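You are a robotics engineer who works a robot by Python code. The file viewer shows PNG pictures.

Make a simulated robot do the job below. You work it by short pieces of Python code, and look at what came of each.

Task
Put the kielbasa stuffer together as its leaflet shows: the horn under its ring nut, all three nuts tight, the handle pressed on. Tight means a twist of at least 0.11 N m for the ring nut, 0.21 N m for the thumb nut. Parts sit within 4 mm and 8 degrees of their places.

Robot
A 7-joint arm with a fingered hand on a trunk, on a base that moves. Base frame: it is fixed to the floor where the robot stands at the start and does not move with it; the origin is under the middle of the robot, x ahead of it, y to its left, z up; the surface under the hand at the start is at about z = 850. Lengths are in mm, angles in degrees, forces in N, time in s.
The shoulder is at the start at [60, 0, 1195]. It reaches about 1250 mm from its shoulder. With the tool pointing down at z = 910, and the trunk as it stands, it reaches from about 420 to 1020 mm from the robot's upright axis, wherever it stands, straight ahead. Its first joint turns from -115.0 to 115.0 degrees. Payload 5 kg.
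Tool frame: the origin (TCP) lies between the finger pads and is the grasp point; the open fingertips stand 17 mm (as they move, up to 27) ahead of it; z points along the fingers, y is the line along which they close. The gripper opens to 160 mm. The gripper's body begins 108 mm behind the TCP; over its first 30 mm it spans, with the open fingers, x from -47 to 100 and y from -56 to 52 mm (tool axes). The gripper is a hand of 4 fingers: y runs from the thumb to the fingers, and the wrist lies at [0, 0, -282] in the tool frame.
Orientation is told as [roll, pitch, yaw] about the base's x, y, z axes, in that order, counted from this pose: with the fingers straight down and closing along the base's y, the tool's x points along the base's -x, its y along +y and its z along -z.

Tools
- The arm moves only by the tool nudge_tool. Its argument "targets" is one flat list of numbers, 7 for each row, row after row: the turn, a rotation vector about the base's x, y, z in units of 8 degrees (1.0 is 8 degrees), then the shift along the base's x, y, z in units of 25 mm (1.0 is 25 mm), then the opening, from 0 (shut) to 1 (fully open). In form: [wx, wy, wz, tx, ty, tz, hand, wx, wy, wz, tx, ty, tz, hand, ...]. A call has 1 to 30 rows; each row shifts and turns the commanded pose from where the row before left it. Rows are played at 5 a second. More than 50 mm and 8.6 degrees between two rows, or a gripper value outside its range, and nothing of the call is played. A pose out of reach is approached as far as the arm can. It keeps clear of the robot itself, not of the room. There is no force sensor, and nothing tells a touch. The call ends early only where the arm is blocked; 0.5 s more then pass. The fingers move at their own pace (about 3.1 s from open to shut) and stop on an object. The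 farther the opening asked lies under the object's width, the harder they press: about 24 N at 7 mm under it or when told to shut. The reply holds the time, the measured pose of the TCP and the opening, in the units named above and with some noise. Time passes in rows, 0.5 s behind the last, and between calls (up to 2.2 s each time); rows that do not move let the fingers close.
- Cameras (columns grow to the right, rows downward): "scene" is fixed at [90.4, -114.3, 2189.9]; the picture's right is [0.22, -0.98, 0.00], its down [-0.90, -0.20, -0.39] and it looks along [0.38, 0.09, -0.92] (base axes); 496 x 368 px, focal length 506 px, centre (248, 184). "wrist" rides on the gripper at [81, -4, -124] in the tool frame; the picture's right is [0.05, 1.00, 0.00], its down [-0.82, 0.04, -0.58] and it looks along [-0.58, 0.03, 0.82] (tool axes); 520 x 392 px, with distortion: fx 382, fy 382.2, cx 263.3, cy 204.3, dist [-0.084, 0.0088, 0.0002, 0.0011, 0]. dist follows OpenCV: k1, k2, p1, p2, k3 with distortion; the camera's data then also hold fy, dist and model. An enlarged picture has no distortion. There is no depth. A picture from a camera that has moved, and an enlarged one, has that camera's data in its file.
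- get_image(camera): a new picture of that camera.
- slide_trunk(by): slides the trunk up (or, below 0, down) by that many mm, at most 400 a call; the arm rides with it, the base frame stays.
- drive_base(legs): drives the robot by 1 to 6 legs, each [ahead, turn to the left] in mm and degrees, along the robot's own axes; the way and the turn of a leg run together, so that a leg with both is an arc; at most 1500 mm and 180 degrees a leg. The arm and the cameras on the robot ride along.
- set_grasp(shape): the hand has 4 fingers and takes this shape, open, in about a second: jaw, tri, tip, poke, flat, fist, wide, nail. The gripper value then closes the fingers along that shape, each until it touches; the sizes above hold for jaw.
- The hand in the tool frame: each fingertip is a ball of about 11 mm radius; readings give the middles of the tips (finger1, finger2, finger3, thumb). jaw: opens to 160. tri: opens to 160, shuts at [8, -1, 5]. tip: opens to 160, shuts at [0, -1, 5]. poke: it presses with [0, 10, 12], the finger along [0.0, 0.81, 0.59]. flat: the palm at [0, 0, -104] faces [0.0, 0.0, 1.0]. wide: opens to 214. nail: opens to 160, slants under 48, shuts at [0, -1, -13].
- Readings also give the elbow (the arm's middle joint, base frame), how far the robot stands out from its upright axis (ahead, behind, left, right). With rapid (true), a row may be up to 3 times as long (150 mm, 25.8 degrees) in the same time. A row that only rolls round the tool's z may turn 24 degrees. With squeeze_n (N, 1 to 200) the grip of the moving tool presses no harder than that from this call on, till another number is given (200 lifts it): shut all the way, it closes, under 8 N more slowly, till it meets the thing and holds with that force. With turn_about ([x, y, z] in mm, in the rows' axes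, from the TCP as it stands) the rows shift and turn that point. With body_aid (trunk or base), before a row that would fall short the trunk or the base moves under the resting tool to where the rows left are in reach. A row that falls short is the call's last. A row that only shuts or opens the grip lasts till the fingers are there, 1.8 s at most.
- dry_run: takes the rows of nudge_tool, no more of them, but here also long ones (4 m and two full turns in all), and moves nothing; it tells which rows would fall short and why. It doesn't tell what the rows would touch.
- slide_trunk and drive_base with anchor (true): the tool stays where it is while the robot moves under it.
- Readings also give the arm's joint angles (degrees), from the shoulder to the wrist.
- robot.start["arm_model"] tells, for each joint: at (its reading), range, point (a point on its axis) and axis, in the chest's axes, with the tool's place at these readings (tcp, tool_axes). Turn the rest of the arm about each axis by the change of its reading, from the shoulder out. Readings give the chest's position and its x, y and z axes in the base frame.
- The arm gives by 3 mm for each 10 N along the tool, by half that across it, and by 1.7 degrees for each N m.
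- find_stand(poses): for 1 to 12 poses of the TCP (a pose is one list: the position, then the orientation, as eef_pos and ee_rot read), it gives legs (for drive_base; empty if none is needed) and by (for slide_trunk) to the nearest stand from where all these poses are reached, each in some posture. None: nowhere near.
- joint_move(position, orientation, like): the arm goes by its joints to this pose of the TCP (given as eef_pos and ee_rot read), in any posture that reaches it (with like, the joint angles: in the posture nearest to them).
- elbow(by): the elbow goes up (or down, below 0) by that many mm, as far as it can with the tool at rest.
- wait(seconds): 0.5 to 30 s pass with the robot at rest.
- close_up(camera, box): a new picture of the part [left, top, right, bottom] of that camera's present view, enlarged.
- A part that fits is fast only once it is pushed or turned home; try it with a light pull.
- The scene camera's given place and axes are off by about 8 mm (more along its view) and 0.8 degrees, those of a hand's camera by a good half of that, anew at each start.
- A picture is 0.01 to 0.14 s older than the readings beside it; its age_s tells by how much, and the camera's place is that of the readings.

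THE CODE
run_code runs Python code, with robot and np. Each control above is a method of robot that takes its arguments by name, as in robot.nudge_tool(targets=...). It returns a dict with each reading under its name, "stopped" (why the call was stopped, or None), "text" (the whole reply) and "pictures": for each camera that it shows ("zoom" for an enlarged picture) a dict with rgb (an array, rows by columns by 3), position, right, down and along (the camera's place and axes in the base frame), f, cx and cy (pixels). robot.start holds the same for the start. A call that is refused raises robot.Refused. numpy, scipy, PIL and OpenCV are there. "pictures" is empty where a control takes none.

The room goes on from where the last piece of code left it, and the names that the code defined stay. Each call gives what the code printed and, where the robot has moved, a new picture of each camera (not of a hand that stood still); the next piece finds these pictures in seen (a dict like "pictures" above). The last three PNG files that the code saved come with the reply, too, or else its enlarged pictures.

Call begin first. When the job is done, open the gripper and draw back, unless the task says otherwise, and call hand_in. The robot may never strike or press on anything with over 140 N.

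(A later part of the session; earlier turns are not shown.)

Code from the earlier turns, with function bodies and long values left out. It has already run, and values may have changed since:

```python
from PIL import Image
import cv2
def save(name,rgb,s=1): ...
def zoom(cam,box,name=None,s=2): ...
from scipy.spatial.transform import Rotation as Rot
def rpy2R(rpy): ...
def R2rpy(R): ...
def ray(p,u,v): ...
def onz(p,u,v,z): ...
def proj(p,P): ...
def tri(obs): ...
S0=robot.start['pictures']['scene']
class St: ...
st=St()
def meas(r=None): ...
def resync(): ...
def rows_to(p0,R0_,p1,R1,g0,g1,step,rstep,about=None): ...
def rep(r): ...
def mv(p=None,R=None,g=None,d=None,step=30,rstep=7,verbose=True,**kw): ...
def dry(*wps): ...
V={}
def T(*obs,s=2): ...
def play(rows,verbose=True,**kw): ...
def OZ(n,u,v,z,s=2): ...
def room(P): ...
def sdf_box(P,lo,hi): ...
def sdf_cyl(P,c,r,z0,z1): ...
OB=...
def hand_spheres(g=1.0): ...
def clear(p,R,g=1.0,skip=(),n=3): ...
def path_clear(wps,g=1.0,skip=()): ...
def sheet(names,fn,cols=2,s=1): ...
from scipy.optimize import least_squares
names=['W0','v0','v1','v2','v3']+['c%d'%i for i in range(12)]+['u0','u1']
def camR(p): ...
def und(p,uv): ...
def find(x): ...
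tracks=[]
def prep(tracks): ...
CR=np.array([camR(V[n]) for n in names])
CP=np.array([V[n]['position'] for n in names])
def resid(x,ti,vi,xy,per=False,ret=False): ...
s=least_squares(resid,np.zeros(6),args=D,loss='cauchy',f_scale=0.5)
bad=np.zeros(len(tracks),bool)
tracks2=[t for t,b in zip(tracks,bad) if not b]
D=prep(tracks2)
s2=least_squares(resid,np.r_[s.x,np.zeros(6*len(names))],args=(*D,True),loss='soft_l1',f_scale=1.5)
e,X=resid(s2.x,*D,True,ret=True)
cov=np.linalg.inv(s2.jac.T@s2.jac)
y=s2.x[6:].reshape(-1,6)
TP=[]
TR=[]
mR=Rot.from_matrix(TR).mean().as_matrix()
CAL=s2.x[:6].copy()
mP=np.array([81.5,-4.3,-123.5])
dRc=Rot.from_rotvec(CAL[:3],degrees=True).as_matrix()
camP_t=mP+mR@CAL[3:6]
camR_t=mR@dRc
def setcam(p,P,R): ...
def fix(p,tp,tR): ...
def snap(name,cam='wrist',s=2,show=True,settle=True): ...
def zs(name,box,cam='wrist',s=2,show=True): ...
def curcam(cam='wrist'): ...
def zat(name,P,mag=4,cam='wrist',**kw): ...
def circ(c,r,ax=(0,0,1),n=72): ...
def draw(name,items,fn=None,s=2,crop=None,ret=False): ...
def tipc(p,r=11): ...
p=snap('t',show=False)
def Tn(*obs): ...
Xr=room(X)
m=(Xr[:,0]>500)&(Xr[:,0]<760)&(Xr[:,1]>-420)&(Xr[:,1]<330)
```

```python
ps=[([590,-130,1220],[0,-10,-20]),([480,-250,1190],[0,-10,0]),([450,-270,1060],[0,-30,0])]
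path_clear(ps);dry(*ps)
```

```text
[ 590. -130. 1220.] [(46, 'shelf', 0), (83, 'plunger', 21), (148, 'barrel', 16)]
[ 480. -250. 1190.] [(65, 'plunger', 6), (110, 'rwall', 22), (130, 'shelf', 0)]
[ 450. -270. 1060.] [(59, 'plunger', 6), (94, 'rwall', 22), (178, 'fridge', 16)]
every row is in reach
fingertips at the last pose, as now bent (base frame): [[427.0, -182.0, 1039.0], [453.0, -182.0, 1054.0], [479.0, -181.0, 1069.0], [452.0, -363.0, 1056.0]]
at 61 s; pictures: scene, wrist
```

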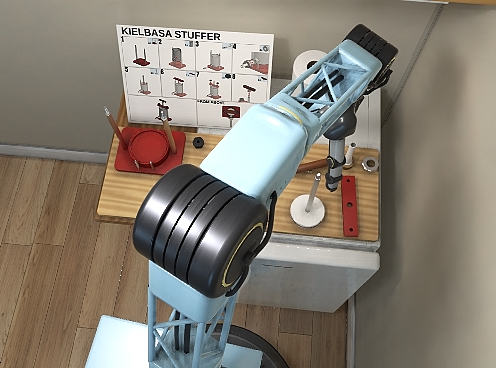

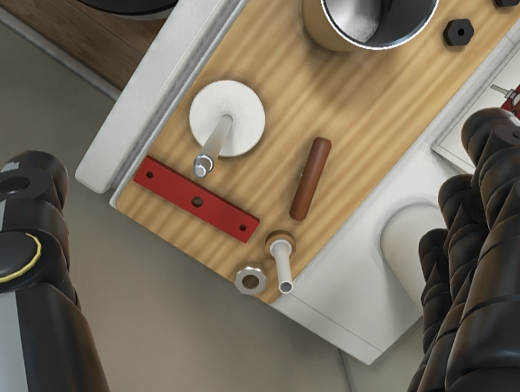

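```python
for p,o in ps[:2]: r=mv(p,o,step=22)
r=mv([455,-270,1030],[0,-22,0],step=22);print(r['elbow'],r['joint angles'])
snap('d1',show=False)
zat('d1_ring',[751,-285,915],3)
zat('d1_h',[720,-160,890],3.5)
zat('d1_bar',[620,-275,880],2.2)
```

```text
t=62.8 pos [ 589.8 -131.6 1219.2] rot [  0.3 -10.  -19.9] open 159.8 | err [-0.2 -1.6 -0.8] [ 0.28 -0.1   0.15] | stop None
t=64.9 pos [ 479.5 -252.8 1188.9] rot [  0.2 -10.1   0.2] open 159.8 | err [-0.5 -2.8 -1.1] [ 0.2  -0.1   0.23] | stop None
t=68.1 pos [ 456.2 -271.9 1030. ] rot [ -0.2 -21.8   0. ] open 159.8 | err [ 1.2 -1.9 -0. ] [-0.19  0.2  -0.07] | stop None
[138.6, -120.4, 1674.8] [62.5, 12.1, 21.0, 140.4, 40.8, 15.6, -170.8]
at 69 s; pictures: scene, wrist, d1_ring.png, d1_h.png, d1_bar.png
```

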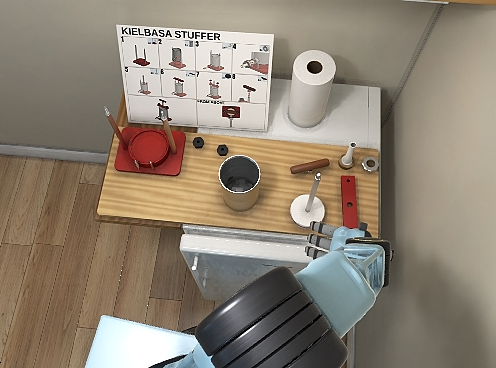

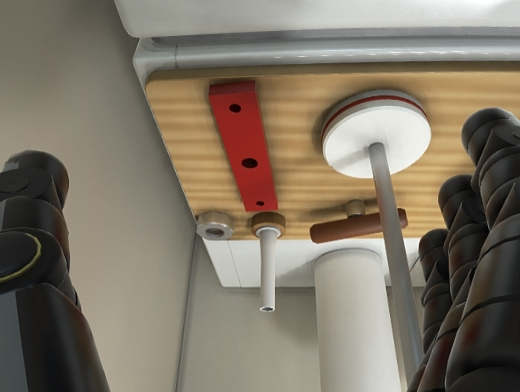

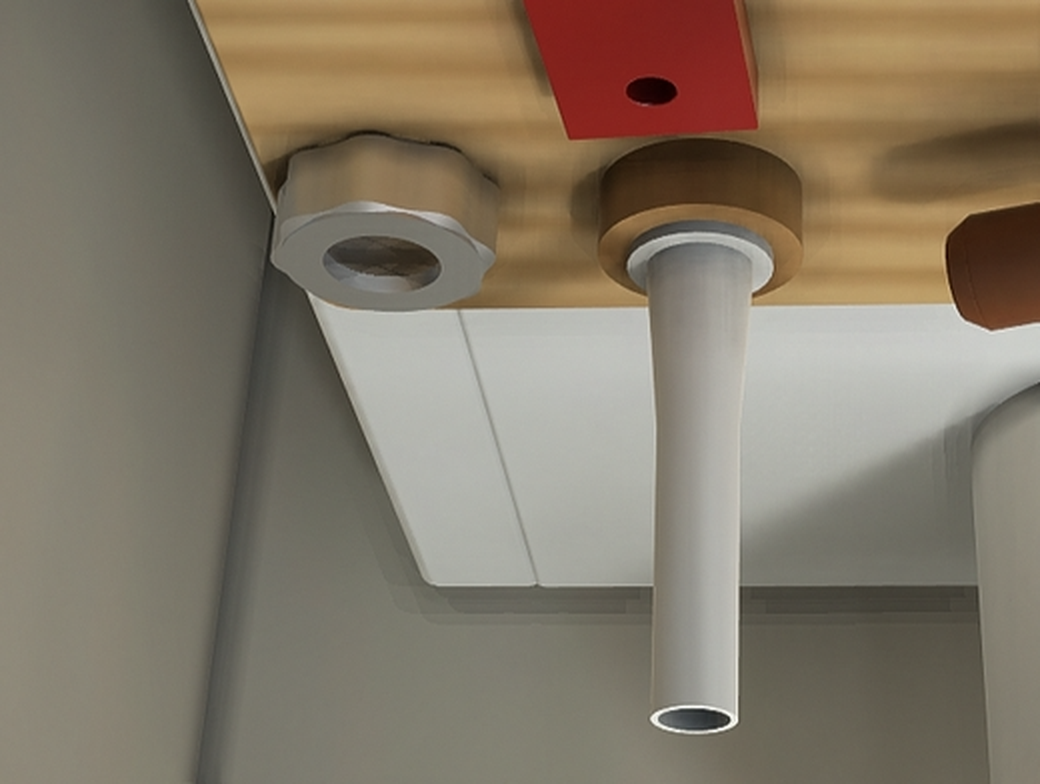

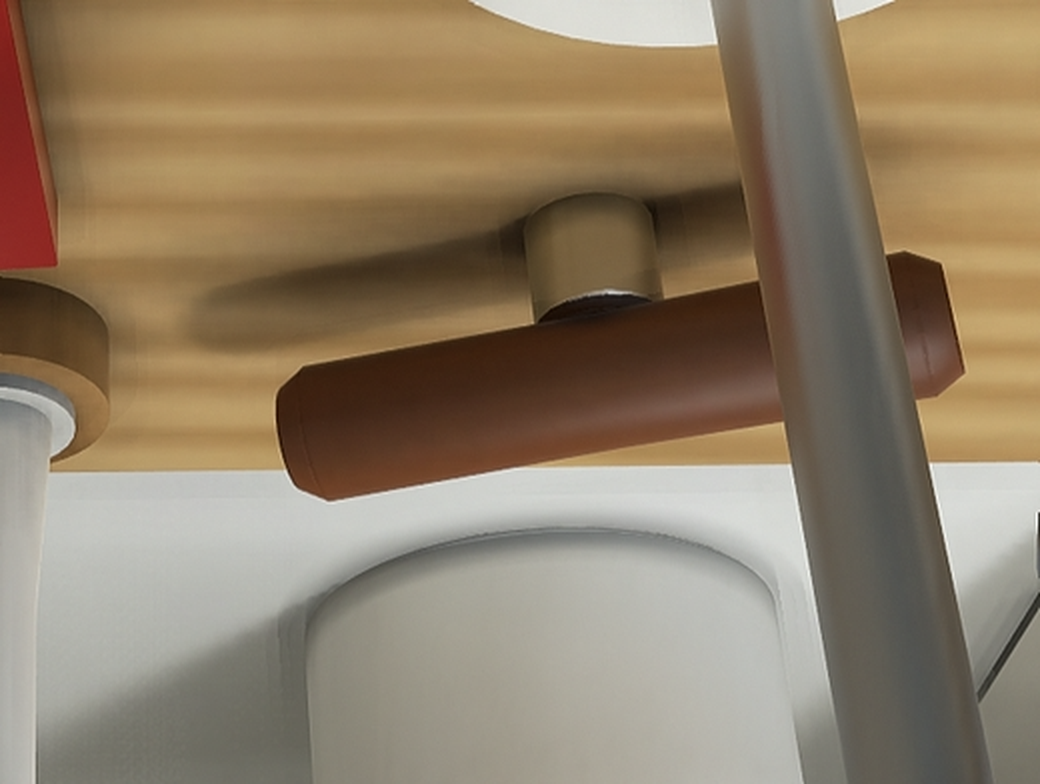

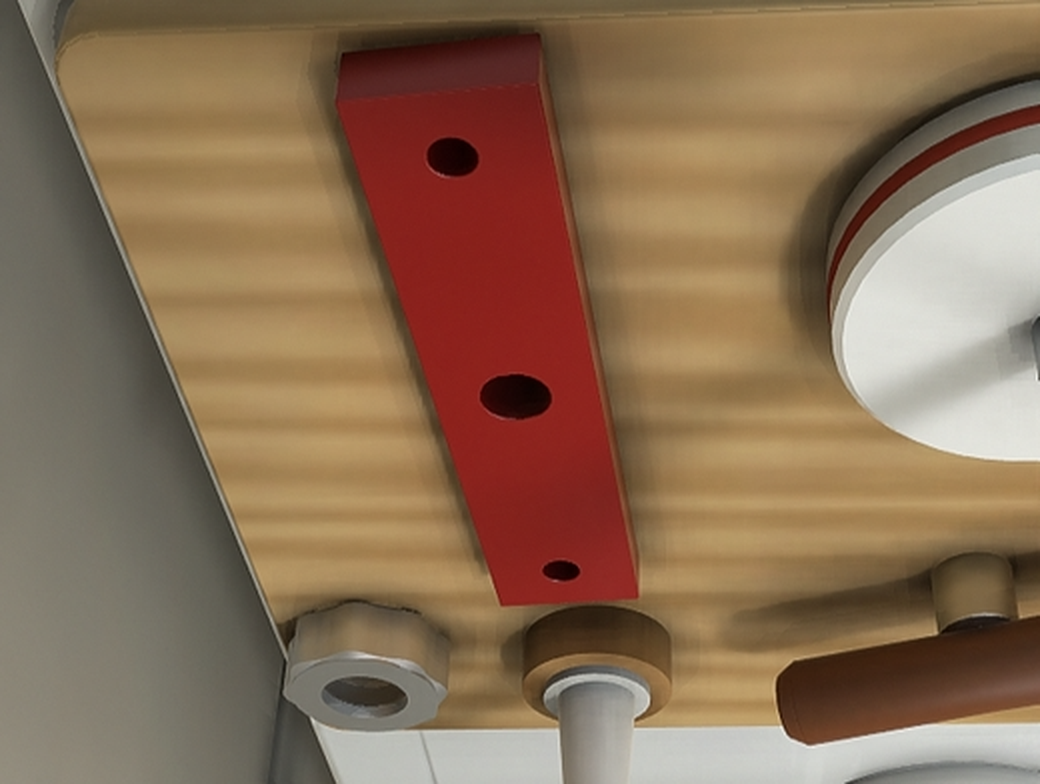

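```python
from scipy.ndimage import map_coordinates,gaussian_filter
def px(u,v,s=2): return (u+.5)/s-.5,(v+.5)/s-.5
def onplane(p,u,v,c,n):
    o,d=ray(p,u,v);n=np.array(n,float);return o+d*((np.array(c)-o)@n)/(d@n)
def fitc(obs,x0,ax=(0,0,1),fixed={},s=2,pr=True):
    x0=np.array(x0,float)
    for k,v in fixed.items(): x0[k]=v
    free=[i for i in range(4) if i not in fixed]
    def f(z):
        x=x0.copy();x[free]=z;C=circ(x[:3],x[3],ax,360);out=[]
        for n,pts in obs:
            uv=proj(V[n],C);sc=np.linalg.norm(x[:3]-V[n]['position'])/V[n]['f'];tg=np.gradient(uv,axis=0);tg/=np.linalg.norm(tg,axis=1)[:,None]+1e-9
            for u,v in pts:
                q=np.array(px(u,v,s));i=np.linalg.norm(uv-q,axis=1).argmin();dd=q-uv[i];out.append((dd[0]*tg[i,1]-dd[1]*tg[i,0])*sc)
        return out
    r=least_squares(f,x0[free],diff_step=1e-5,loss='soft_l1',f_scale=0.3);x=x0.copy();x[free]=r.x
    if pr: print(x,'rms %.2f'%np.sqrt(np.mean(r.fun**2)))
    return x
print('horn tip');ht=fitc([('z_ring',[(658,492),(770,492),(714,443),(714,540)]),('d1_ring',[(650,719),(739,720),(694,705),(694,735)])],[747,-248,983,8])
print('flange top');hf=fitc([('z_ring',[(586,190),(761,190),(674,112),(612,135),(736,135)]),('d1_ring',[(626,266),(774,268),(700,232),(640,290),(760,290)])],[747,-248,887,15])
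print('holder top');hh=fitc([('z_ring',[(550,180),(794,180),(672,73),(600,270),(760,263)]),('d1_ring',[(598,250),(803,250),(700,204),(640,293),(760,293)])],[747,-248,883,21])
print('holder bot');fitc([('z_ring',[(670,36),(590,63),(750,63)]),('d1_ring',[(700,138),(620,160),(780,157)])],[747,-248,867,21],fixed={3:hh[3]})
print('ring hole');rh=fitc([('z_ring',[(365,450),(502,450),(433,391),(433,510)]),('d1_ring',[(322,262),(441,265),(380,236),(382,292)])],[751,-316,886,12])
print('ring face');rf=fitc([('z_ring',[(315,450),(550,450),(432,347),(432,553)]),('d1_ring',[(278,255),(486,262),(375,211),(382,310)])],[751,-316,886,20])
print('lobes',[np.round(OZ('z_ring',u,v,rf[2]-2)[:2]-rf[:2],1) for u,v in [(415,331),(510,352),(565,432),(543,517),(452,560),(352,540),(303,460),(325,378)]])
print('bar holes')
for a,b in [((126,595),(452,157)),((362,728),(516,396))]: print(T(('z_pl',*a),('d1_bar',*b)))
print(T(('z_ring',373,22),('d1_ring',651,90),('d1_bar',561,570),('z_h',28,617)))
print('bar corners',T(('z_pl',44,622),('d1_bar',335,102)),T(('z_pl',106,506),('d1_bar',538,84)),T(('z_ring',396,146),('d1_ring',569,139)),T(('z_h',144,581),('d1_ring',757,128)),'bottom',T(('z_pl',118,496),('d1_bar',540,33)))
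print('mid hole');fitc([('z_pl',[(332,728),(392,728),(362,701),(362,756)]),('d1_bar',[(480,396),(552,396),(516,374),(516,419)])],[617,-275,880,7])
print('end hole');fitc([('z_pl',[(107,595),(145,595),(126,577),(126,613)]),('d1_bar',[(426,157),(479,157),(452,137),(452,177)])],[547,-290,880,4])
print('plunger disc');fitc([('z_pl',[(321,315),(695,320),(508,127),(508,507)]),('d1_bar',[(833,340),(1020,460),(900,430),(900,210)])],[574,-165,885,46])
```

```text
horn tip
[ 749.32 -248.97  981.98    8.36] rms 0.13
flange top
[ 749.46 -249.01  884.72   15.76] rms 0.13
holder top
[ 749.76 -248.95  881.05   21.87] rms 0.29
holder bot
[ 749.63 -248.68  865.32   21.87] rms 0.10
ring hole
[ 754.26 -316.84  884.36   12.61] rms 0.07
ring face
[ 754.4  -317.08  883.8    21.8 ] rms 0.32
lobes [array([-18.6,  15.2]), array([-3. , 23.8]), array([16. , 18.5]), array([25.5,  2.5]), array([ 19.4, -15.8]), array([  2.7, -25.3]), array([-15.5, -18.7]), array([-24.1,  -3.1])]
bar holes
(array([ 548.14, -290.72,  879.21]), [0.1, 0.1])
(array([ 618.76, -276.61,  879.16]), [0.19, 0.19])
(array([ 689.61, -262.7 ,  879.08]), [0.16, 0.12, 0.1, 0.06])
bar corners (array([ 536.73, -312.13,  878.7 ]), [0.04, 0.04]) (array([ 529.4 , -275.  ,  879.22]), [0.03, 0.03]) (array([ 709.06, -277.98,  878.76]), [0.0, 0.0]) (array([ 701.21, -241.19,  879.12]), [0.04, 0.04]) bottom (array([ 529.2 , -275.31,  865.62]), [0.32, 0.32])
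mid hole
[ 618.82 -276.63  879.37    8.17] rms 0.19
end hole
[ 548.11 -290.67  879.3     5.05] rms 0.11
plunger disc
[ 574.81 -165.56  886.35   47.18] rms 0.46
at 69 s; pictures: none, as the robot has not moved
```

```python
OB['plunger']=lambda P:sdf_cyl(P,(574.7,-165.5),8,850,1135)
OB['horn']=lambda P:sdf_cyl(P,(749.4,-249),10,850,983)
OB['board']=lambda P:sdf_box(room(P),[488,-440,0],[1100,356,866])
print(fitc([('v2',[(361,400),(559,395),(460,301),(460,493)]),('c5',[(346,415),(598,415),(472,296),(472,536)]),('c8',[(293,232),(537,232),(415,111),(415,357)])],[620,40,1040,52]))
ps=[([480,-250,1200],[0,-5,0]),([540,40,1200],[0,15,0])]
path_clear(ps);dry(*ps)
for p,o in ps: r=mv(p,o,step=25)
snap('e1',show=False)
zat('e1_b',[615,45,1000],2.2)
zat('e1_n',[710,140,880],3.5)
```

```text
[ 586.7    26.38 1015.67   52.44] rms 0.55
[ 586.7    26.38 1015.67   52.44]
[ 480. -250. 1200.] [(53, 'plunger', 6), (93, 'rwall', 22), (151, 'fridge', 16)]
[ 540.   40. 1200.] [(45, 'shelf', 0), (67, 'plunger', 21), (110, 'rwall', 22)]
every row is in reach
fingertips at the last pose, as now bent (base frame): [[510.0, 128.0, 1200.0], [538.0, 128.0, 1193.0], [567.0, 129.0, 1185.0], [539.0, -54.0, 1195.0]]
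t=70.6 pos [ 479.4 -251.3 1199.1] rot [-0.2 -5.2 -0.1] open 159.8 | err [-0.6 -1.3 -0.9] [-0.2  -0.2  -0.12] | stop None
t=73.5 pos [ 542.1   38.2 1198.7] rot [-0.4 15.2  0.2] open 159.8 | err [ 2.1 -1.8 -1.3] [-0.39  0.2   0.3 ] | stop None
at 74 s; pictures: scene, wrist, e1_b.png, e1_n.png
```

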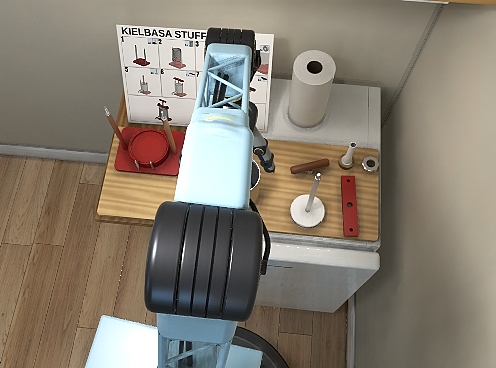

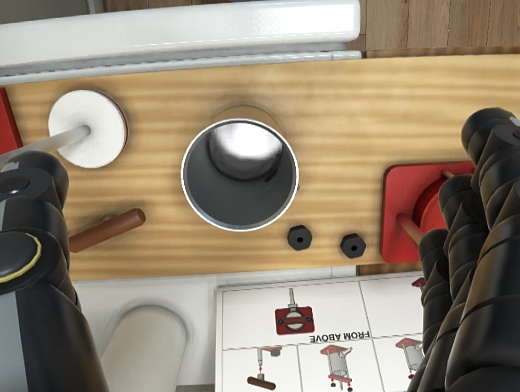

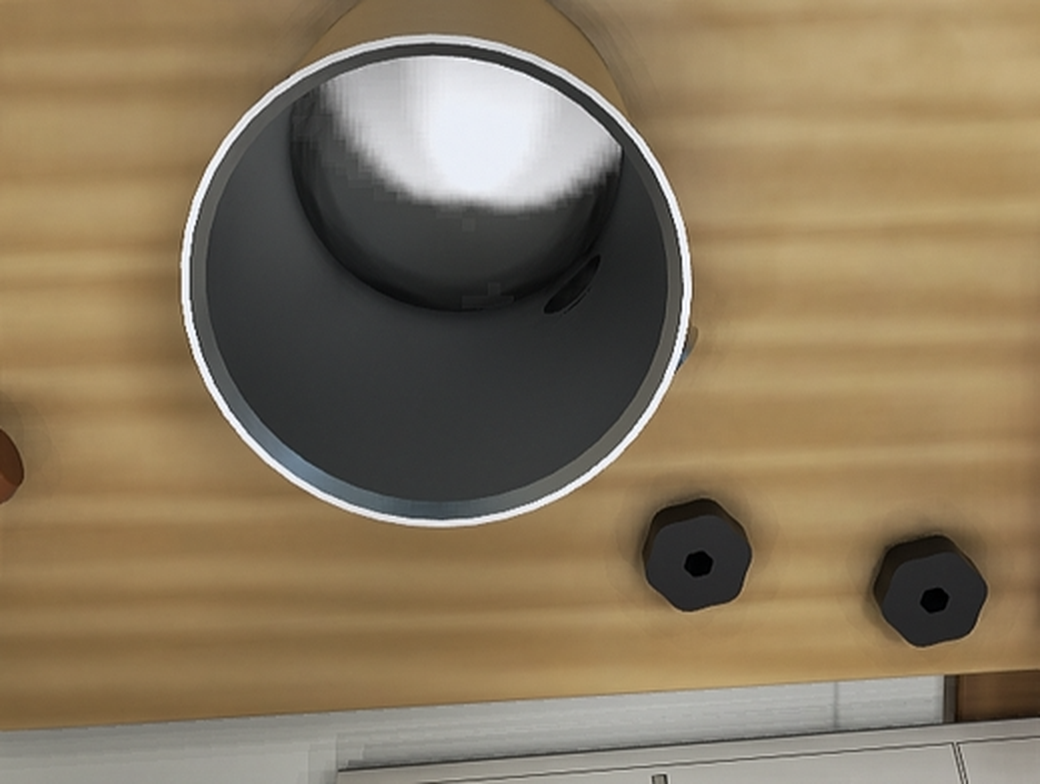

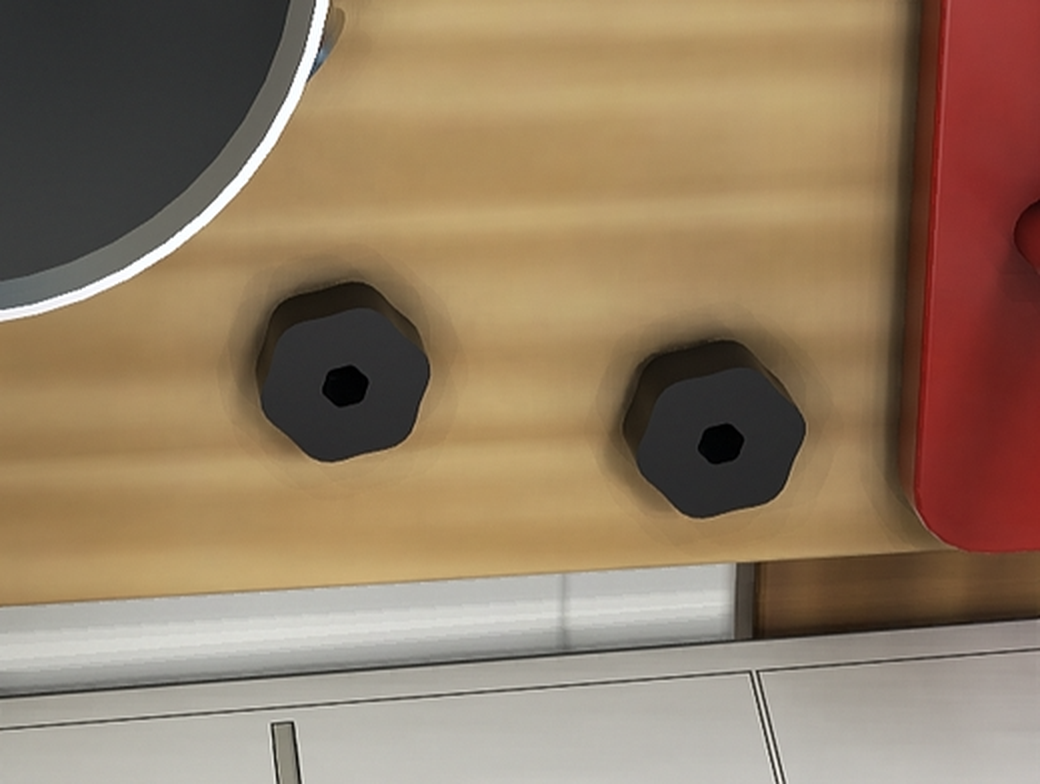

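```python
OB['barrel']=lambda P:sdf_cyl(P,(586.7,26.4),53,850,1017)
ps=[([560,200,1190],[0,15,-60]),([580,200,1185],[0,5,-110])]
path_clear(ps);dry(*ps)
for p,o in ps: r=mv(p,o,step=25)
snap('e2',show=False)
zat('e2_o',[630,75,900],3.5)
zat('e2_b',[600,35,960],2,show=False)
ps=[([560,300,1190],[0,15,-60]),([560,300,1180],[0,10,0])]
path_clear(ps)
for p,o in ps: r=mv(p,o,step=25)
snap('e3',show=False)
zat('e3_b',[655,310,890],2.2)
zat('e3_pr',[668,240,1100],5,show=False)
zat('e3_pl',[652,383,1100],5,show=False)
save('a.png',np.hstack([V['e3_pr']['rgb'],V['e3_pl']['rgb']]))
```

```text
[ 560.  200. 1190.] [(41, 'shelf', 0), (51, 'postR', 6), (114, 'plunger', 21)]
[ 580.  200. 1185.] [(51, 'postR', 6), (53, 'shelf', 0), (117, 'postL', 16)]
every row is in reach
fingertips at the last pose, as now bent (base frame): [[675.0, 197.0, 1180.0], [665.0, 169.0, 1178.0], [655.0, 141.0, 1175.0], [494.0, 231.0, 1180.0]]
t=76.4 pos [ 560.2  198.5 1187.7] rot [ -0.1  15.1 -60.1] open 159.8 | err [ 0.2 -1.5 -2.3] [ 0.04  0.13 -0.07] | stop None
t=79.0 pos [ 581.5  198.8 1183.8] rot [  -0.2    5.  -109.9] open 159.8 | err [ 1.5 -1.2 -1.2] [0.07 0.19 0.12] | stop None
[ 560.  300. 1190.] [(42, 'shelf', 0), (48, 'postR', 6), (63, 'postL', 11)]
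[ 560.  300. 1180.] [(23, 'shelf', 0), (50, 'postL', 6), (90, 'postR', 6)]
t=81.7 pos [ 560.1  300.8 1187.6] rot [  0.   15.  -59.8] open 159.8 | err [ 0.1  0.8 -2.4] [ 0.  -0.   0.2] | stop None
t=84.0 pos [ 561.2  301.1 1177.4] rot [-0.3 10.2  0.1] open 159.8 | err [ 1.2  1.1 -2.6] [-0.3   0.2   0.15] | stop None
at 84 s; pictures: scene, wrist, e2_o.png, e3_b.png, a.png
```

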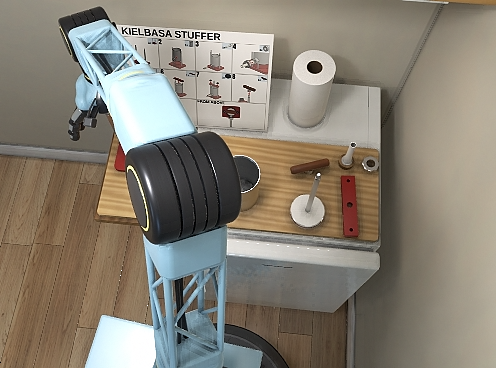

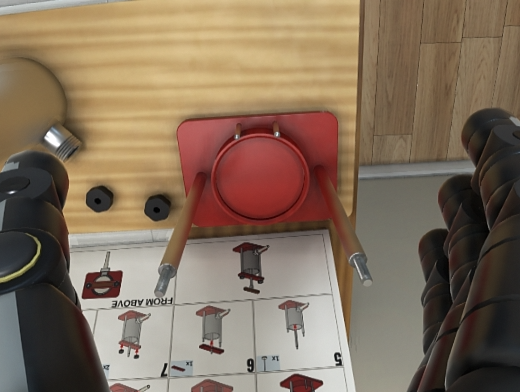

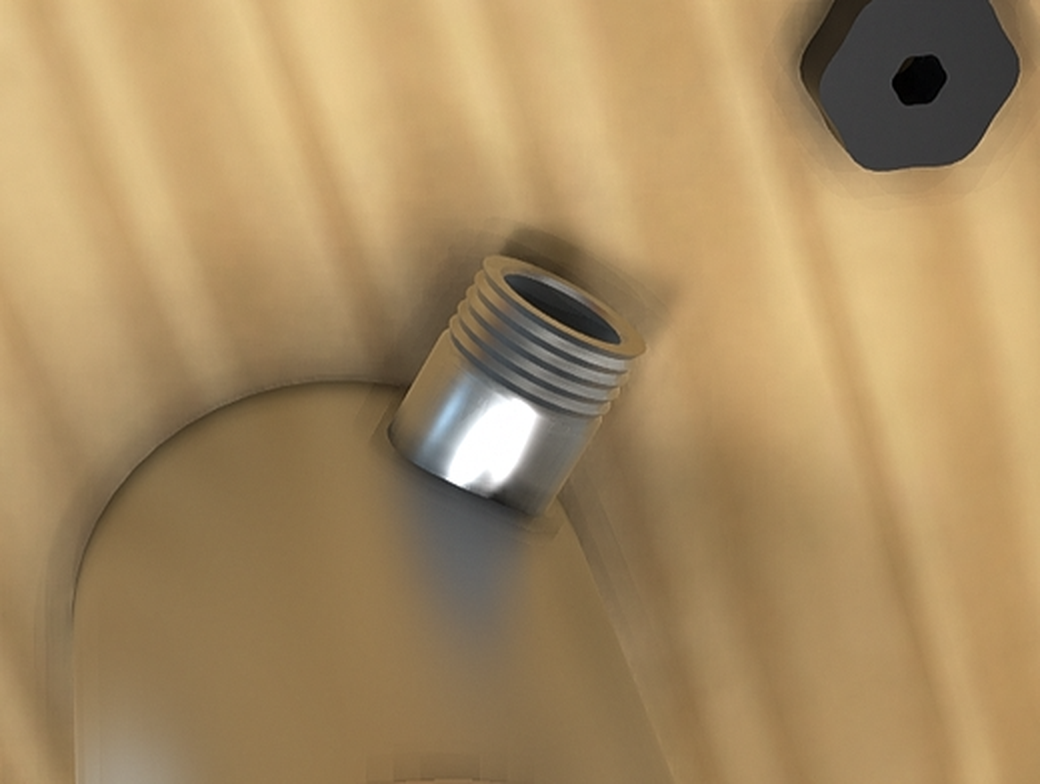

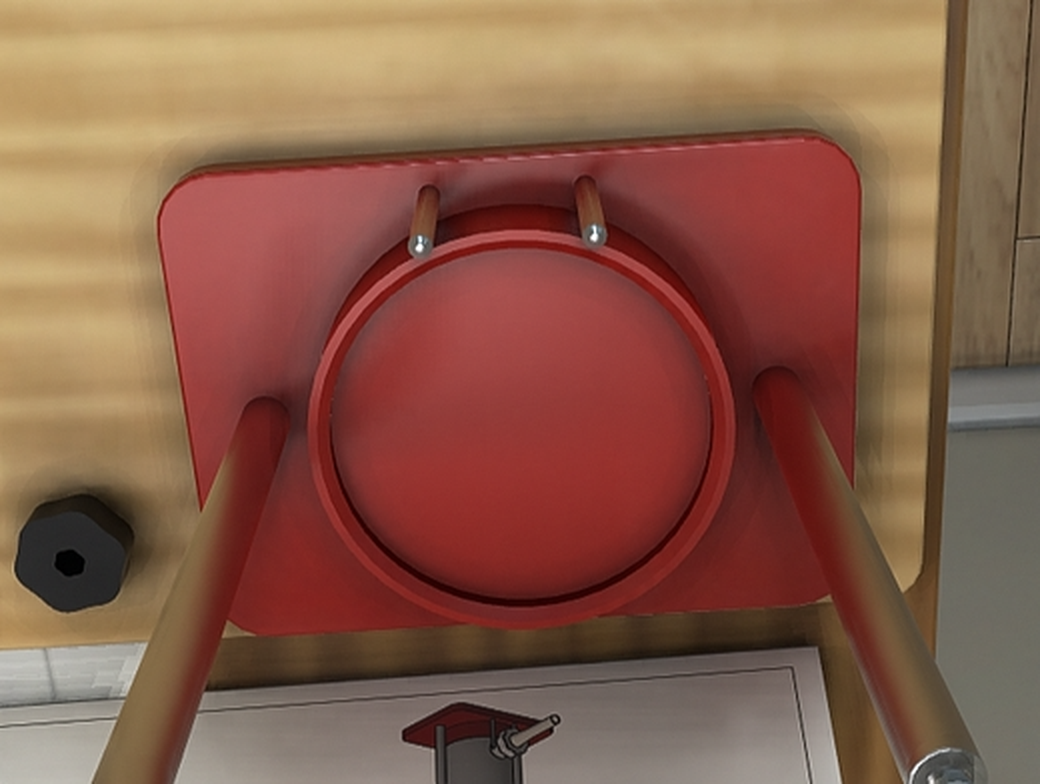

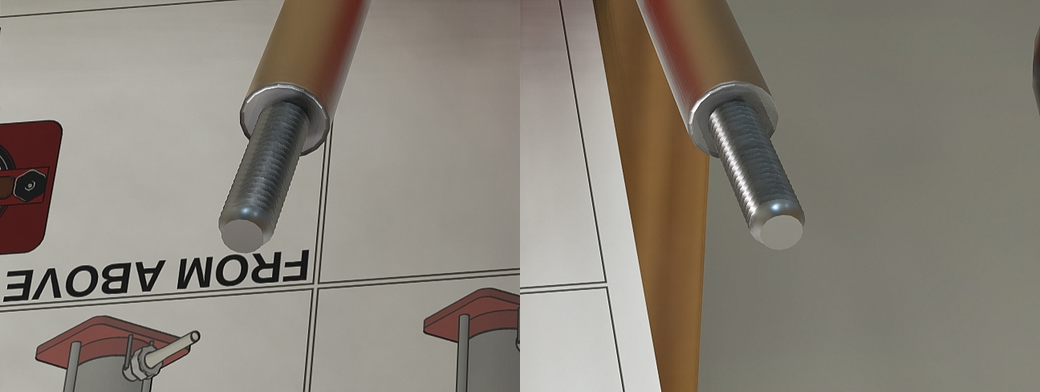

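```python
ps=[([480,300,1180],[0,0,0]),([480,290,1040],[0,-25,0])]
path_clear(ps);dry(*ps)
for p,o in ps: r=mv(p,o,step=25)
snap('e4',show=False)
zat('e4_b',[645,310,905],2)
zat('e4_pr',[668,240,1090],4,show=False)
zat('e4_pl',[652,383,1090],4,show=False)
save('a.png',np.hstack([V['e4_pr']['rgb'],V['e4_pl']['rgb']]))
```

```text
[ 480.  300. 1180.] [(24, 'shelf', 0), (67, 'postL', 6), (111, 'postR', 21)]
[ 480.  290. 1040.] [(124, 'postL', 6), (137, 'barrel', 21), (144, 'board', 16)]
every row is in reach
fingertips at the last pose, as now bent (base frame): [[456.0, 379.0, 1021.0], [483.0, 379.0, 1033.0], [510.0, 379.0, 1046.0], [482.0, 197.0, 1035.0]]
t=86.3 pos [ 481.6  298.  1177.4] rot [-0.1  0.2 -0.1] open 159.8 | err [ 1.6 -2.  -2.6] [-0.1  0.2 -0.1] | stop None
t=88.2 pos [ 478.7  288.7 1038.3] rot [ -0.1 -25.   -0.2] open 159.8 | err [-1.3 -1.3 -1.7] [-0.09  0.   -0.24] | stop None
at 89 s; pictures: scene, wrist, e4_b.png, a.png
```

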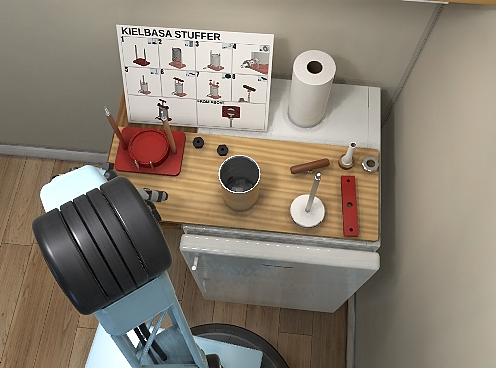

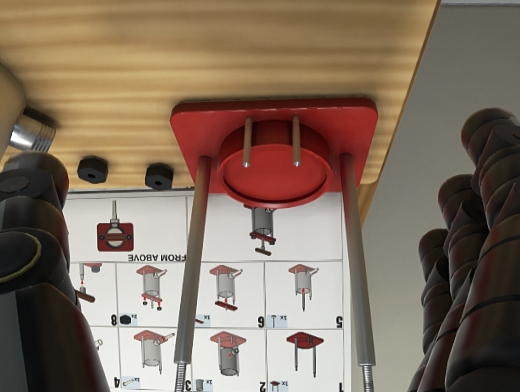

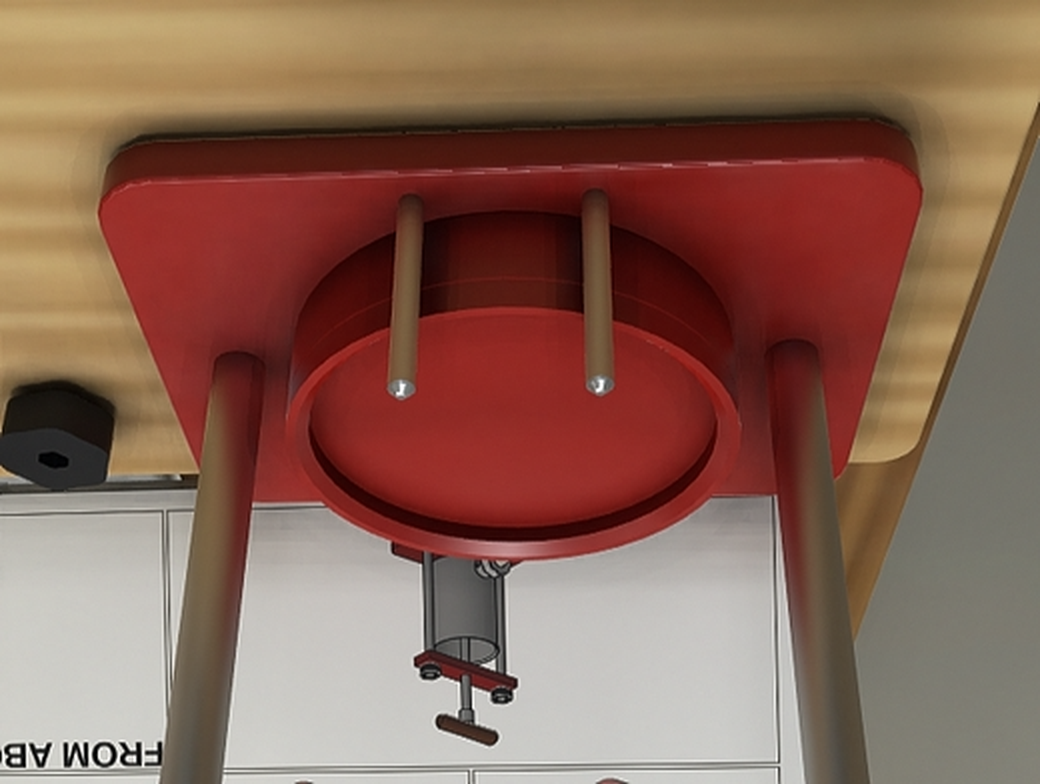

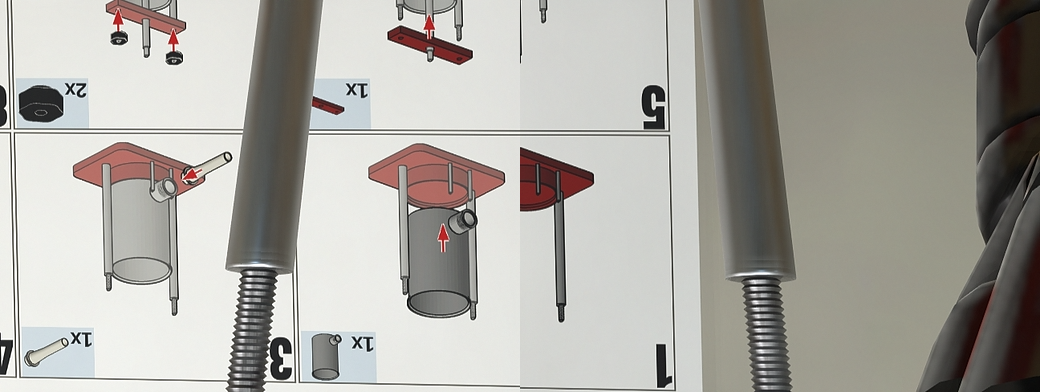

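```python
print('cup outer top');cup=fitc([('e3_b',[(308,425),(736,420),(520,229),(520,628)]),('e4_b',[(286,430),(742,425),(510,307),(512,560)])],[660,310,905,58])
print('cup floor far');fitc([('e3_b',[(520,599),(400,556),(640,553)]),('e4_b',[(512,526),(400,507),(620,506)])],[660,310,898,53],fixed={0:cup[0],1:cup[1]})
print('cup inner (chamfer bottom)');fitc([('e3_b',[(520,607),(329,420),(714,420),(520,248)]),('e4_b',[(512,540),(307,430),(720,425)])],[660,310,898,53],fixed={0:cup[0],1:cup[1]})
print('cup base');fitc([('e3_b',[(515,204)]),('e4_b',[(510,211),(340,272),(680,262)])],[660,310,878,58],fixed={0:cup[0],1:cup[1],3:cup[3]})
print('pins',T(('e3_b',421,246),('e4_b',401,392)),T(('e3_b',596,235),('e4_b',600,388)))
print('shoulder R');pR=fitc([('e3_pr',[(240,118),(329,118),(285,83),(310,152)]),('e4_pr',[(225,268),(292,270)])],[668,240,1085,7],s=1)
print('shoulder L');pL=fitc([('e3_pl',[(168,120),(257,118),(212,82),(180,153)]),('e4_pl',[(207,277),(276,277)])],[652,383,1085,7],s=1)
print('tips',Tn(('e3_pr',243,235),('c0',187,112.5),('c7',402,221),('c1',231,305.5)),Tn(('e3_pl',262,233),('c0',352,108.5),('c2',432,122),('c1',401,231)))
print('barrel rim');br=fitc([('e1_b',[(181,280),(692,280),(436,35),(438,526)]),('v2',[(361,400),(559,395),(460,301),(460,493)]),('c5',[(346,415),(598,415),(472,296),(472,536)]),('c8',[(293,232),(537,232),(415,111),(415,357)])],[587,26,1016,52])
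print('barrel inner');fitc([('e1_b',[(205,280),(668,280),(436,56),(438,500)])],[587,26,1012,48],fixed={0:br[0],1:br[1]})
print('barrel bottom');fitc([('e2_o',[(330,379),(150,455),(80,570)])],[587,26,866,52],fixed={2:865.5,3:br[3]})
print('outlet',T(('e2_o',563,308),('c3',620,292),('v3',203,416),('c1',268,398)))
print('nuts',T(('e1_n',345,386),('e2_o',919,80),('v3',237,501)),T(('e1_n',720,443),('e3_b',69,562),('e4_b',54,460)))
save('a.png',V['e2_b']['rgb'],2)
```

```text
cup outer top
[660.39 310.28 911.12  56.78] rms 0.33
cup floor far
[660.39 310.28 903.42  50.72] rms 0.58
cup inner (chamfer bottom)
[660.39 310.28 908.07  51.41] rms 0.51
cup base
[660.39 310.28 884.97  56.78] rms 0.77
pins (array([602.76, 282.36, 936.17]), [0.71, 0.71]) (array([597.93, 323.62, 936.11]), [0.63, 0.63])
shoulder R
[ 668.92  238.91 1081.75    6.98] rms 0.54
shoulder L
[ 652.67  381.5  1081.79    6.98] rms 0.13
tips (array([ 669.75,  238.96, 1106.79]), [1.15, 0.96, 0.22, 1.04]) (array([ 650.69,  380.5 , 1109.9 ]), [1.64, 1.54, 0.83, 0.67])
barrel rim
[ 586.79   26.09 1017.06   52.13] rms 0.60
barrel inner
[ 586.79   26.09 1016.33   47.27] rms 0.38
barrel bottom
[588.7   22.7  865.5   52.13] rms 0.13
outlet (array([640.72,  87.25, 891.34]), [1.2, 1.87, 0.39, 2.33])
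nuts (array([707.6 , 105.73, 883.44]), [0.67, 0.14, 0.6]) (array([716.64, 180.69, 884.19]), [0.63, 0.96, 0.66])
at 89 s; pictures: a.png
```

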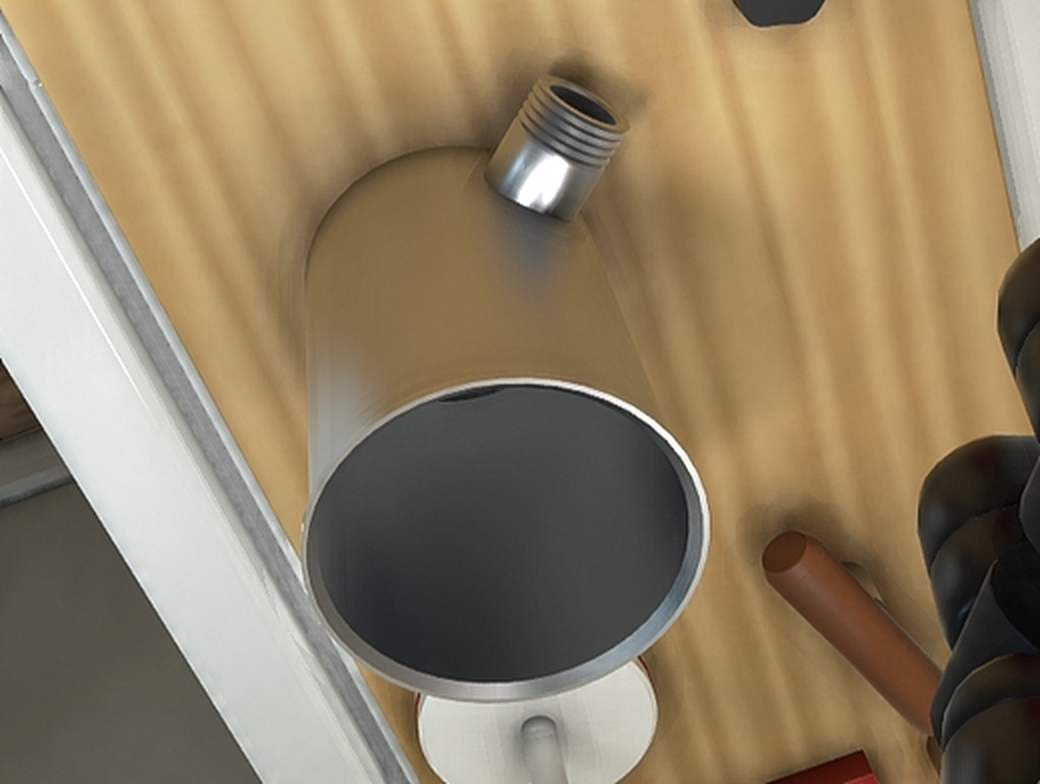

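```python
zs('s1',[100,98,210,180],'scene');zs('s2',[285,135,395,245],'scene');zs('s3',[185,130,275,197],'scene')
```

```text
at 89 s; pictures: s1.png, s2.png, s3.png
```

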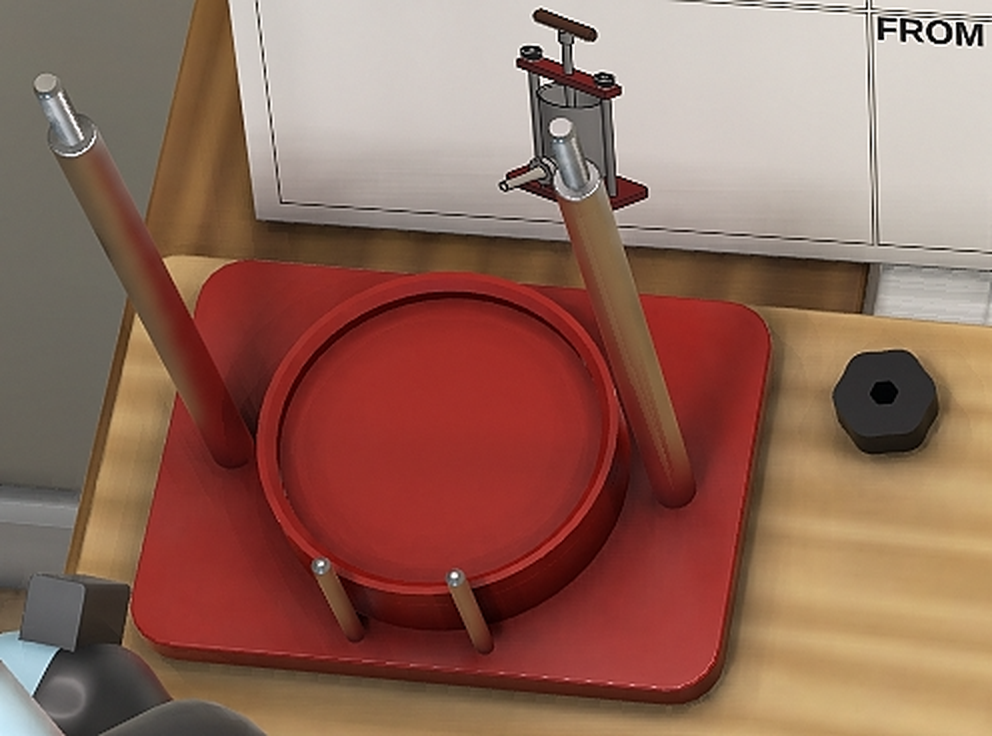

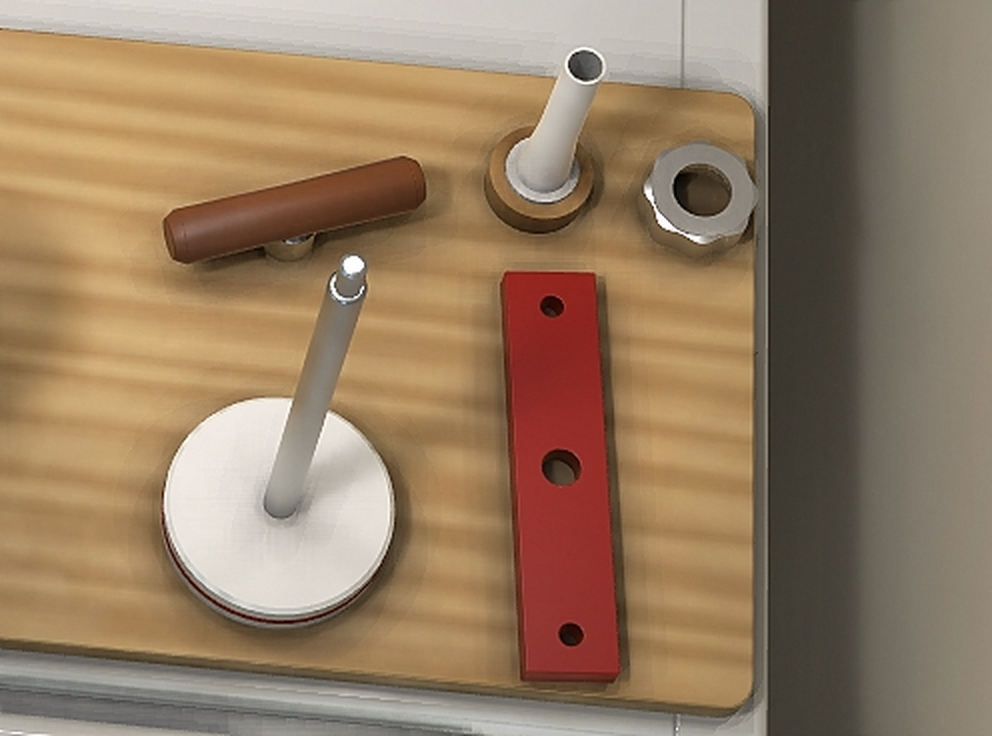

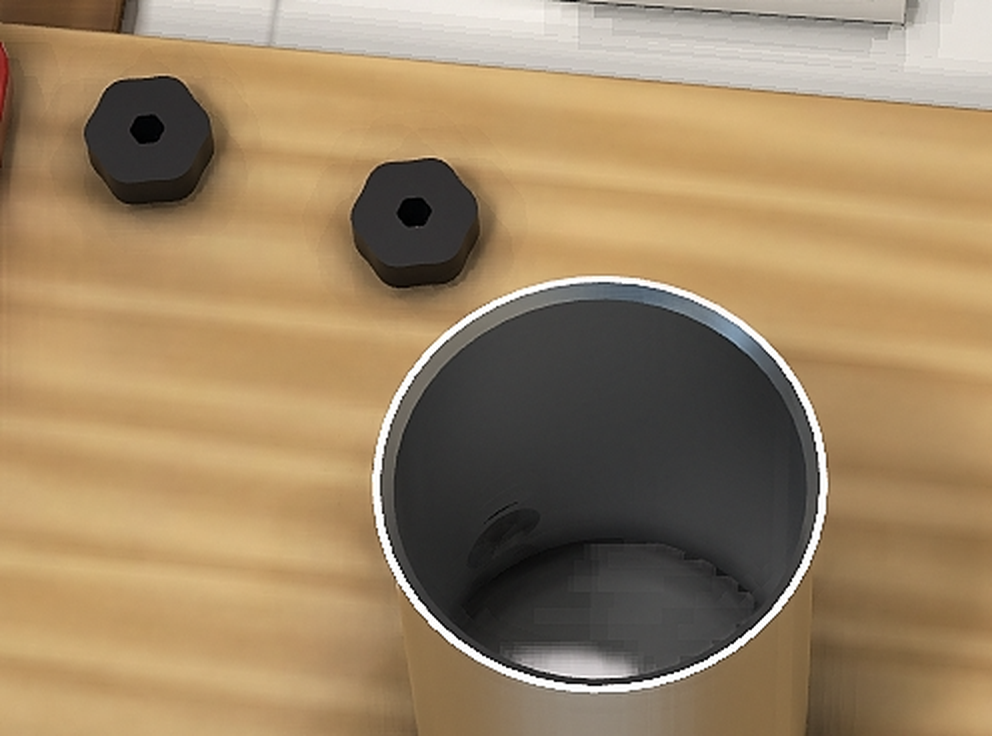

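```python
obsS=[('s1',46,83,[652.6,381.5,1108]),('s1',560,127,[668.9,238.9,1108]),('s1',321,565,[597.9,323.6,936]),('s1',455,576,[602.8,282.4,936]),('s1',883,391,[716.6,180.7,884]),('s1',438,434,[660.4,310.3,911.1]),
('s2',585,66,[749.3,-249,982]),('s2',701,188,[754.3,-316.9,884.2]),('s2',552,306,[689.6,-262.7,879.1]),('s2',561,467,[618.8,-276.6,879.2]),('s2',571,634,[548.1,-290.7,879.2]),('s2',352,265,[574.6,-165.4,1133.4]),('s2',280,503,[574.8,-165.5,886.3]),
('s3',147,128,[716.6,180.7,884]),('s3',414,211,[707.6,105.7,883.8]),('s3',600,484,[586.8,26.1,1017])]
SR0=camR(S0);SP0=np.array(S0['position'])
def fS(x):
    R=Rot.from_rotvec(x[:3],degrees=True).as_matrix()@SR0;out=[]
    for n,u,v,P in obsS:
        p=dict(V[n]);p['position']=SP0+x[3:];p['right'],p['down'],p['along']=R.T
        out+=list((proj(p,P)[0]-px(u,v))*np.linalg.norm(P-SP0)/p['f'])
    return np.r_[out,x[3:]/16]
r=least_squares(fS,np.zeros(6));print(r.x,r.fun[:-3].reshape(-1,2).T)
SC=(SP0+r.x[3:],Rot.from_rotvec(r.x[:3],degrees=True).as_matrix()@SR0)
for n in ['S0','s1','s2','s3']:
    V[n]=dict(V[n]);V[n]['position']=SC[0];V[n]['right'],V[n]['down'],V[n]['along']=SC[1].T
ps=[([520,300,1180],[0,-40,0]),([600,330,1280],[0,-66,10])]
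path_clear(ps);dry(*ps)
```

```text
[ 0.13  0.83 -0.24  0.06  1.96  4.98] [[ 0.38 -0.28 -0.35 -0.45  0.74 -0.76 -0.2   0.34 -0.15 -0.05 -0.01  0.56 -0.33  0.37  0.52 -0.32]
 [ 0.63  0.89 -0.34 -0.1   0.45 -1.19 -0.45  0.48 -0.17 -0.27 -0.18 -0.24  0.7   0.12  0.46 -0.81]]
[ 520.  300. 1180.] [(104, 'postL', 6), (137, 'barrel', 21), (142, 'postR', 21)]
[ 600.  330. 1280.] [(116, 'postL', 6), (132, 'postR', 21), (189, 'shelf', 6)]
every row is in reach
fingertips at the last pose, as now bent (base frame): [[578.0, 417.0, 1249.0], [590.0, 419.0, 1277.0], [602.0, 421.0, 1304.0], [620.0, 239.0, 1278.0]]
at 89 s; pictures: scene, wrist
```

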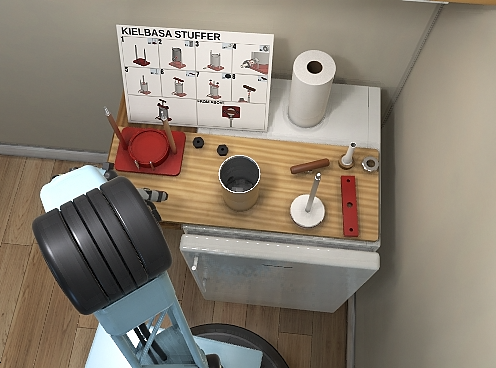

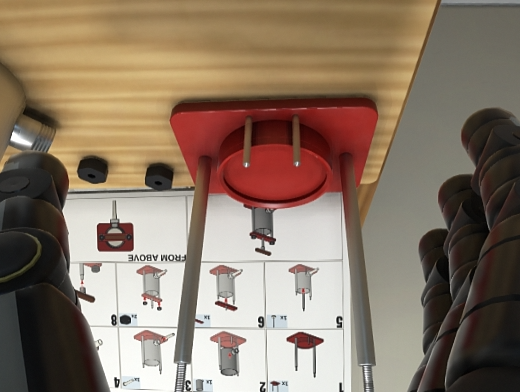

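```python
ps=[([520,300,1180],[0,-40,0]),([600,300,1280],[0,-70,0]),([640,290,1330],[0,-100,5])]
path_clear(ps);dry(*ps)
for p,o in ps:
    r=mv(p,o,step=25)
    if r['stopped']: break
def grip(mm,n=1,verbose=True,**kw):
    g=float(np.clip(mm/160,0,1))
    r=play([[0,0,0,0,0,0,g]]*n,False,**kw)
    if verbose: print('open',r['opening'],np.array(r['fingertips']).tolist())
    return r
def planview(name,xpl=0,sc=3):
    # rectify a picture onto the tool plane x=xpl (y right, z up)
    p=V[name];tp,tR=p['ttp'],p['ttR']
    ys=np.arange(-140,140,1/sc);zz=np.arange(40,-220,-1/sc);Y,Z=np.meshgrid(ys,zz)
    P=tp+np.c_[np.full(Y.size,xpl),Y.ravel(),Z.ravel()]@tR.T
    uv=proj(p,P).astype('float32').reshape(*Y.shape,2)
    im=cv2.remap(p['rgb'].astype('uint8'),uv[...,0],uv[...,1],cv2.INTER_CUBIC)
    im=(255*(im/255.)**0.7).astype('uint8')
    for yv in range(-140,141,20): cv2.line(im,(int((yv+140)*sc),0),(int((yv+140)*sc),im.shape[0]),(0,255,0) if yv else (255,0,0),1)
    for zv in range(40,-221,-20): cv2.line(im,(0,int((40-zv)*sc)),(im.shape[1],int((40-zv)*sc)),(0,255,0) if zv else (255,0,0),1)
    return im
def hshot(name):
    tp,tR=meas();p=zat(name,tp+tR@[0,0,-80],2.6,'scene',show=False);p['ttp'],p['ttR']=tp,tR
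hshot('h160')
grip(100,3);hshot('h100')
grip(46,3);hshot('h46')
grip(16,3);hshot('h16')
sheet(['h160','h100','h46','h16'],'a.png')
save('b.png',np.hstack([planview('h100',0,2),planview('h46',0,2)]))
```

```text
[ 520.  300. 1180.] [(104, 'postL', 6), (137, 'barrel', 21), (142, 'postR', 21)]
[ 600.  300. 1280.] [(116, 'postL', 6), (138, 'postR', 21), (184, 'shelf', 6)]
[ 640.  290. 1330.] [(127, 'shelf', 6), (132, 'postL', 16), (157, 'postR', 4)]
every row is in reach
fingertips at the last pose, as now bent (base frame): [[644.0, 380.0, 1301.0], [638.0, 379.0, 1330.0], [633.0, 379.0, 1360.0], [652.0, 198.0, 1330.0]]
t=90.5 pos [ 519.5  300.  1180.7] rot [  0.1 -39.6  -0.1] open 159.8 | err [-0.5  0.   0.7] [ 0.08  0.4  -0.04] | stop None
t=92.2 pos [ 598.5  300.4 1276.7] rot [  0.6 -69.6  -0.7] open 159.8 | err [-1.5  0.4 -3.3] [ 0.21  0.4  -0.14] | stop None
t=94.3 pos [ 640.   290.  1330.2] rot [-179.2  -80.2 -175.5] open 159.8 | err [-0.   0.   0.2] [-0.15  0.19  0.29] | stop None
open 100.1 [[29.9, 59.9, 6.4], [-0.3, 58.9, 6.2], [-30.2, 59.7, 6.0], [0.3, -62.9, 3.7]]
open 45.1 [[30.2, 32.9, 7.0], [0.6, 33.0, 7.6], [-30.7, 33.1, 6.7], [0.7, -35.0, 4.2]]
open 16.7 [[29.8, 18.1, 6.0], [0.9, 18.1, 6.1], [-30.6, 17.8, 5.7], [-0.5, -20.0, 3.2]]
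at 100 s; pictures: scene, wrist, a.png, b.png
```

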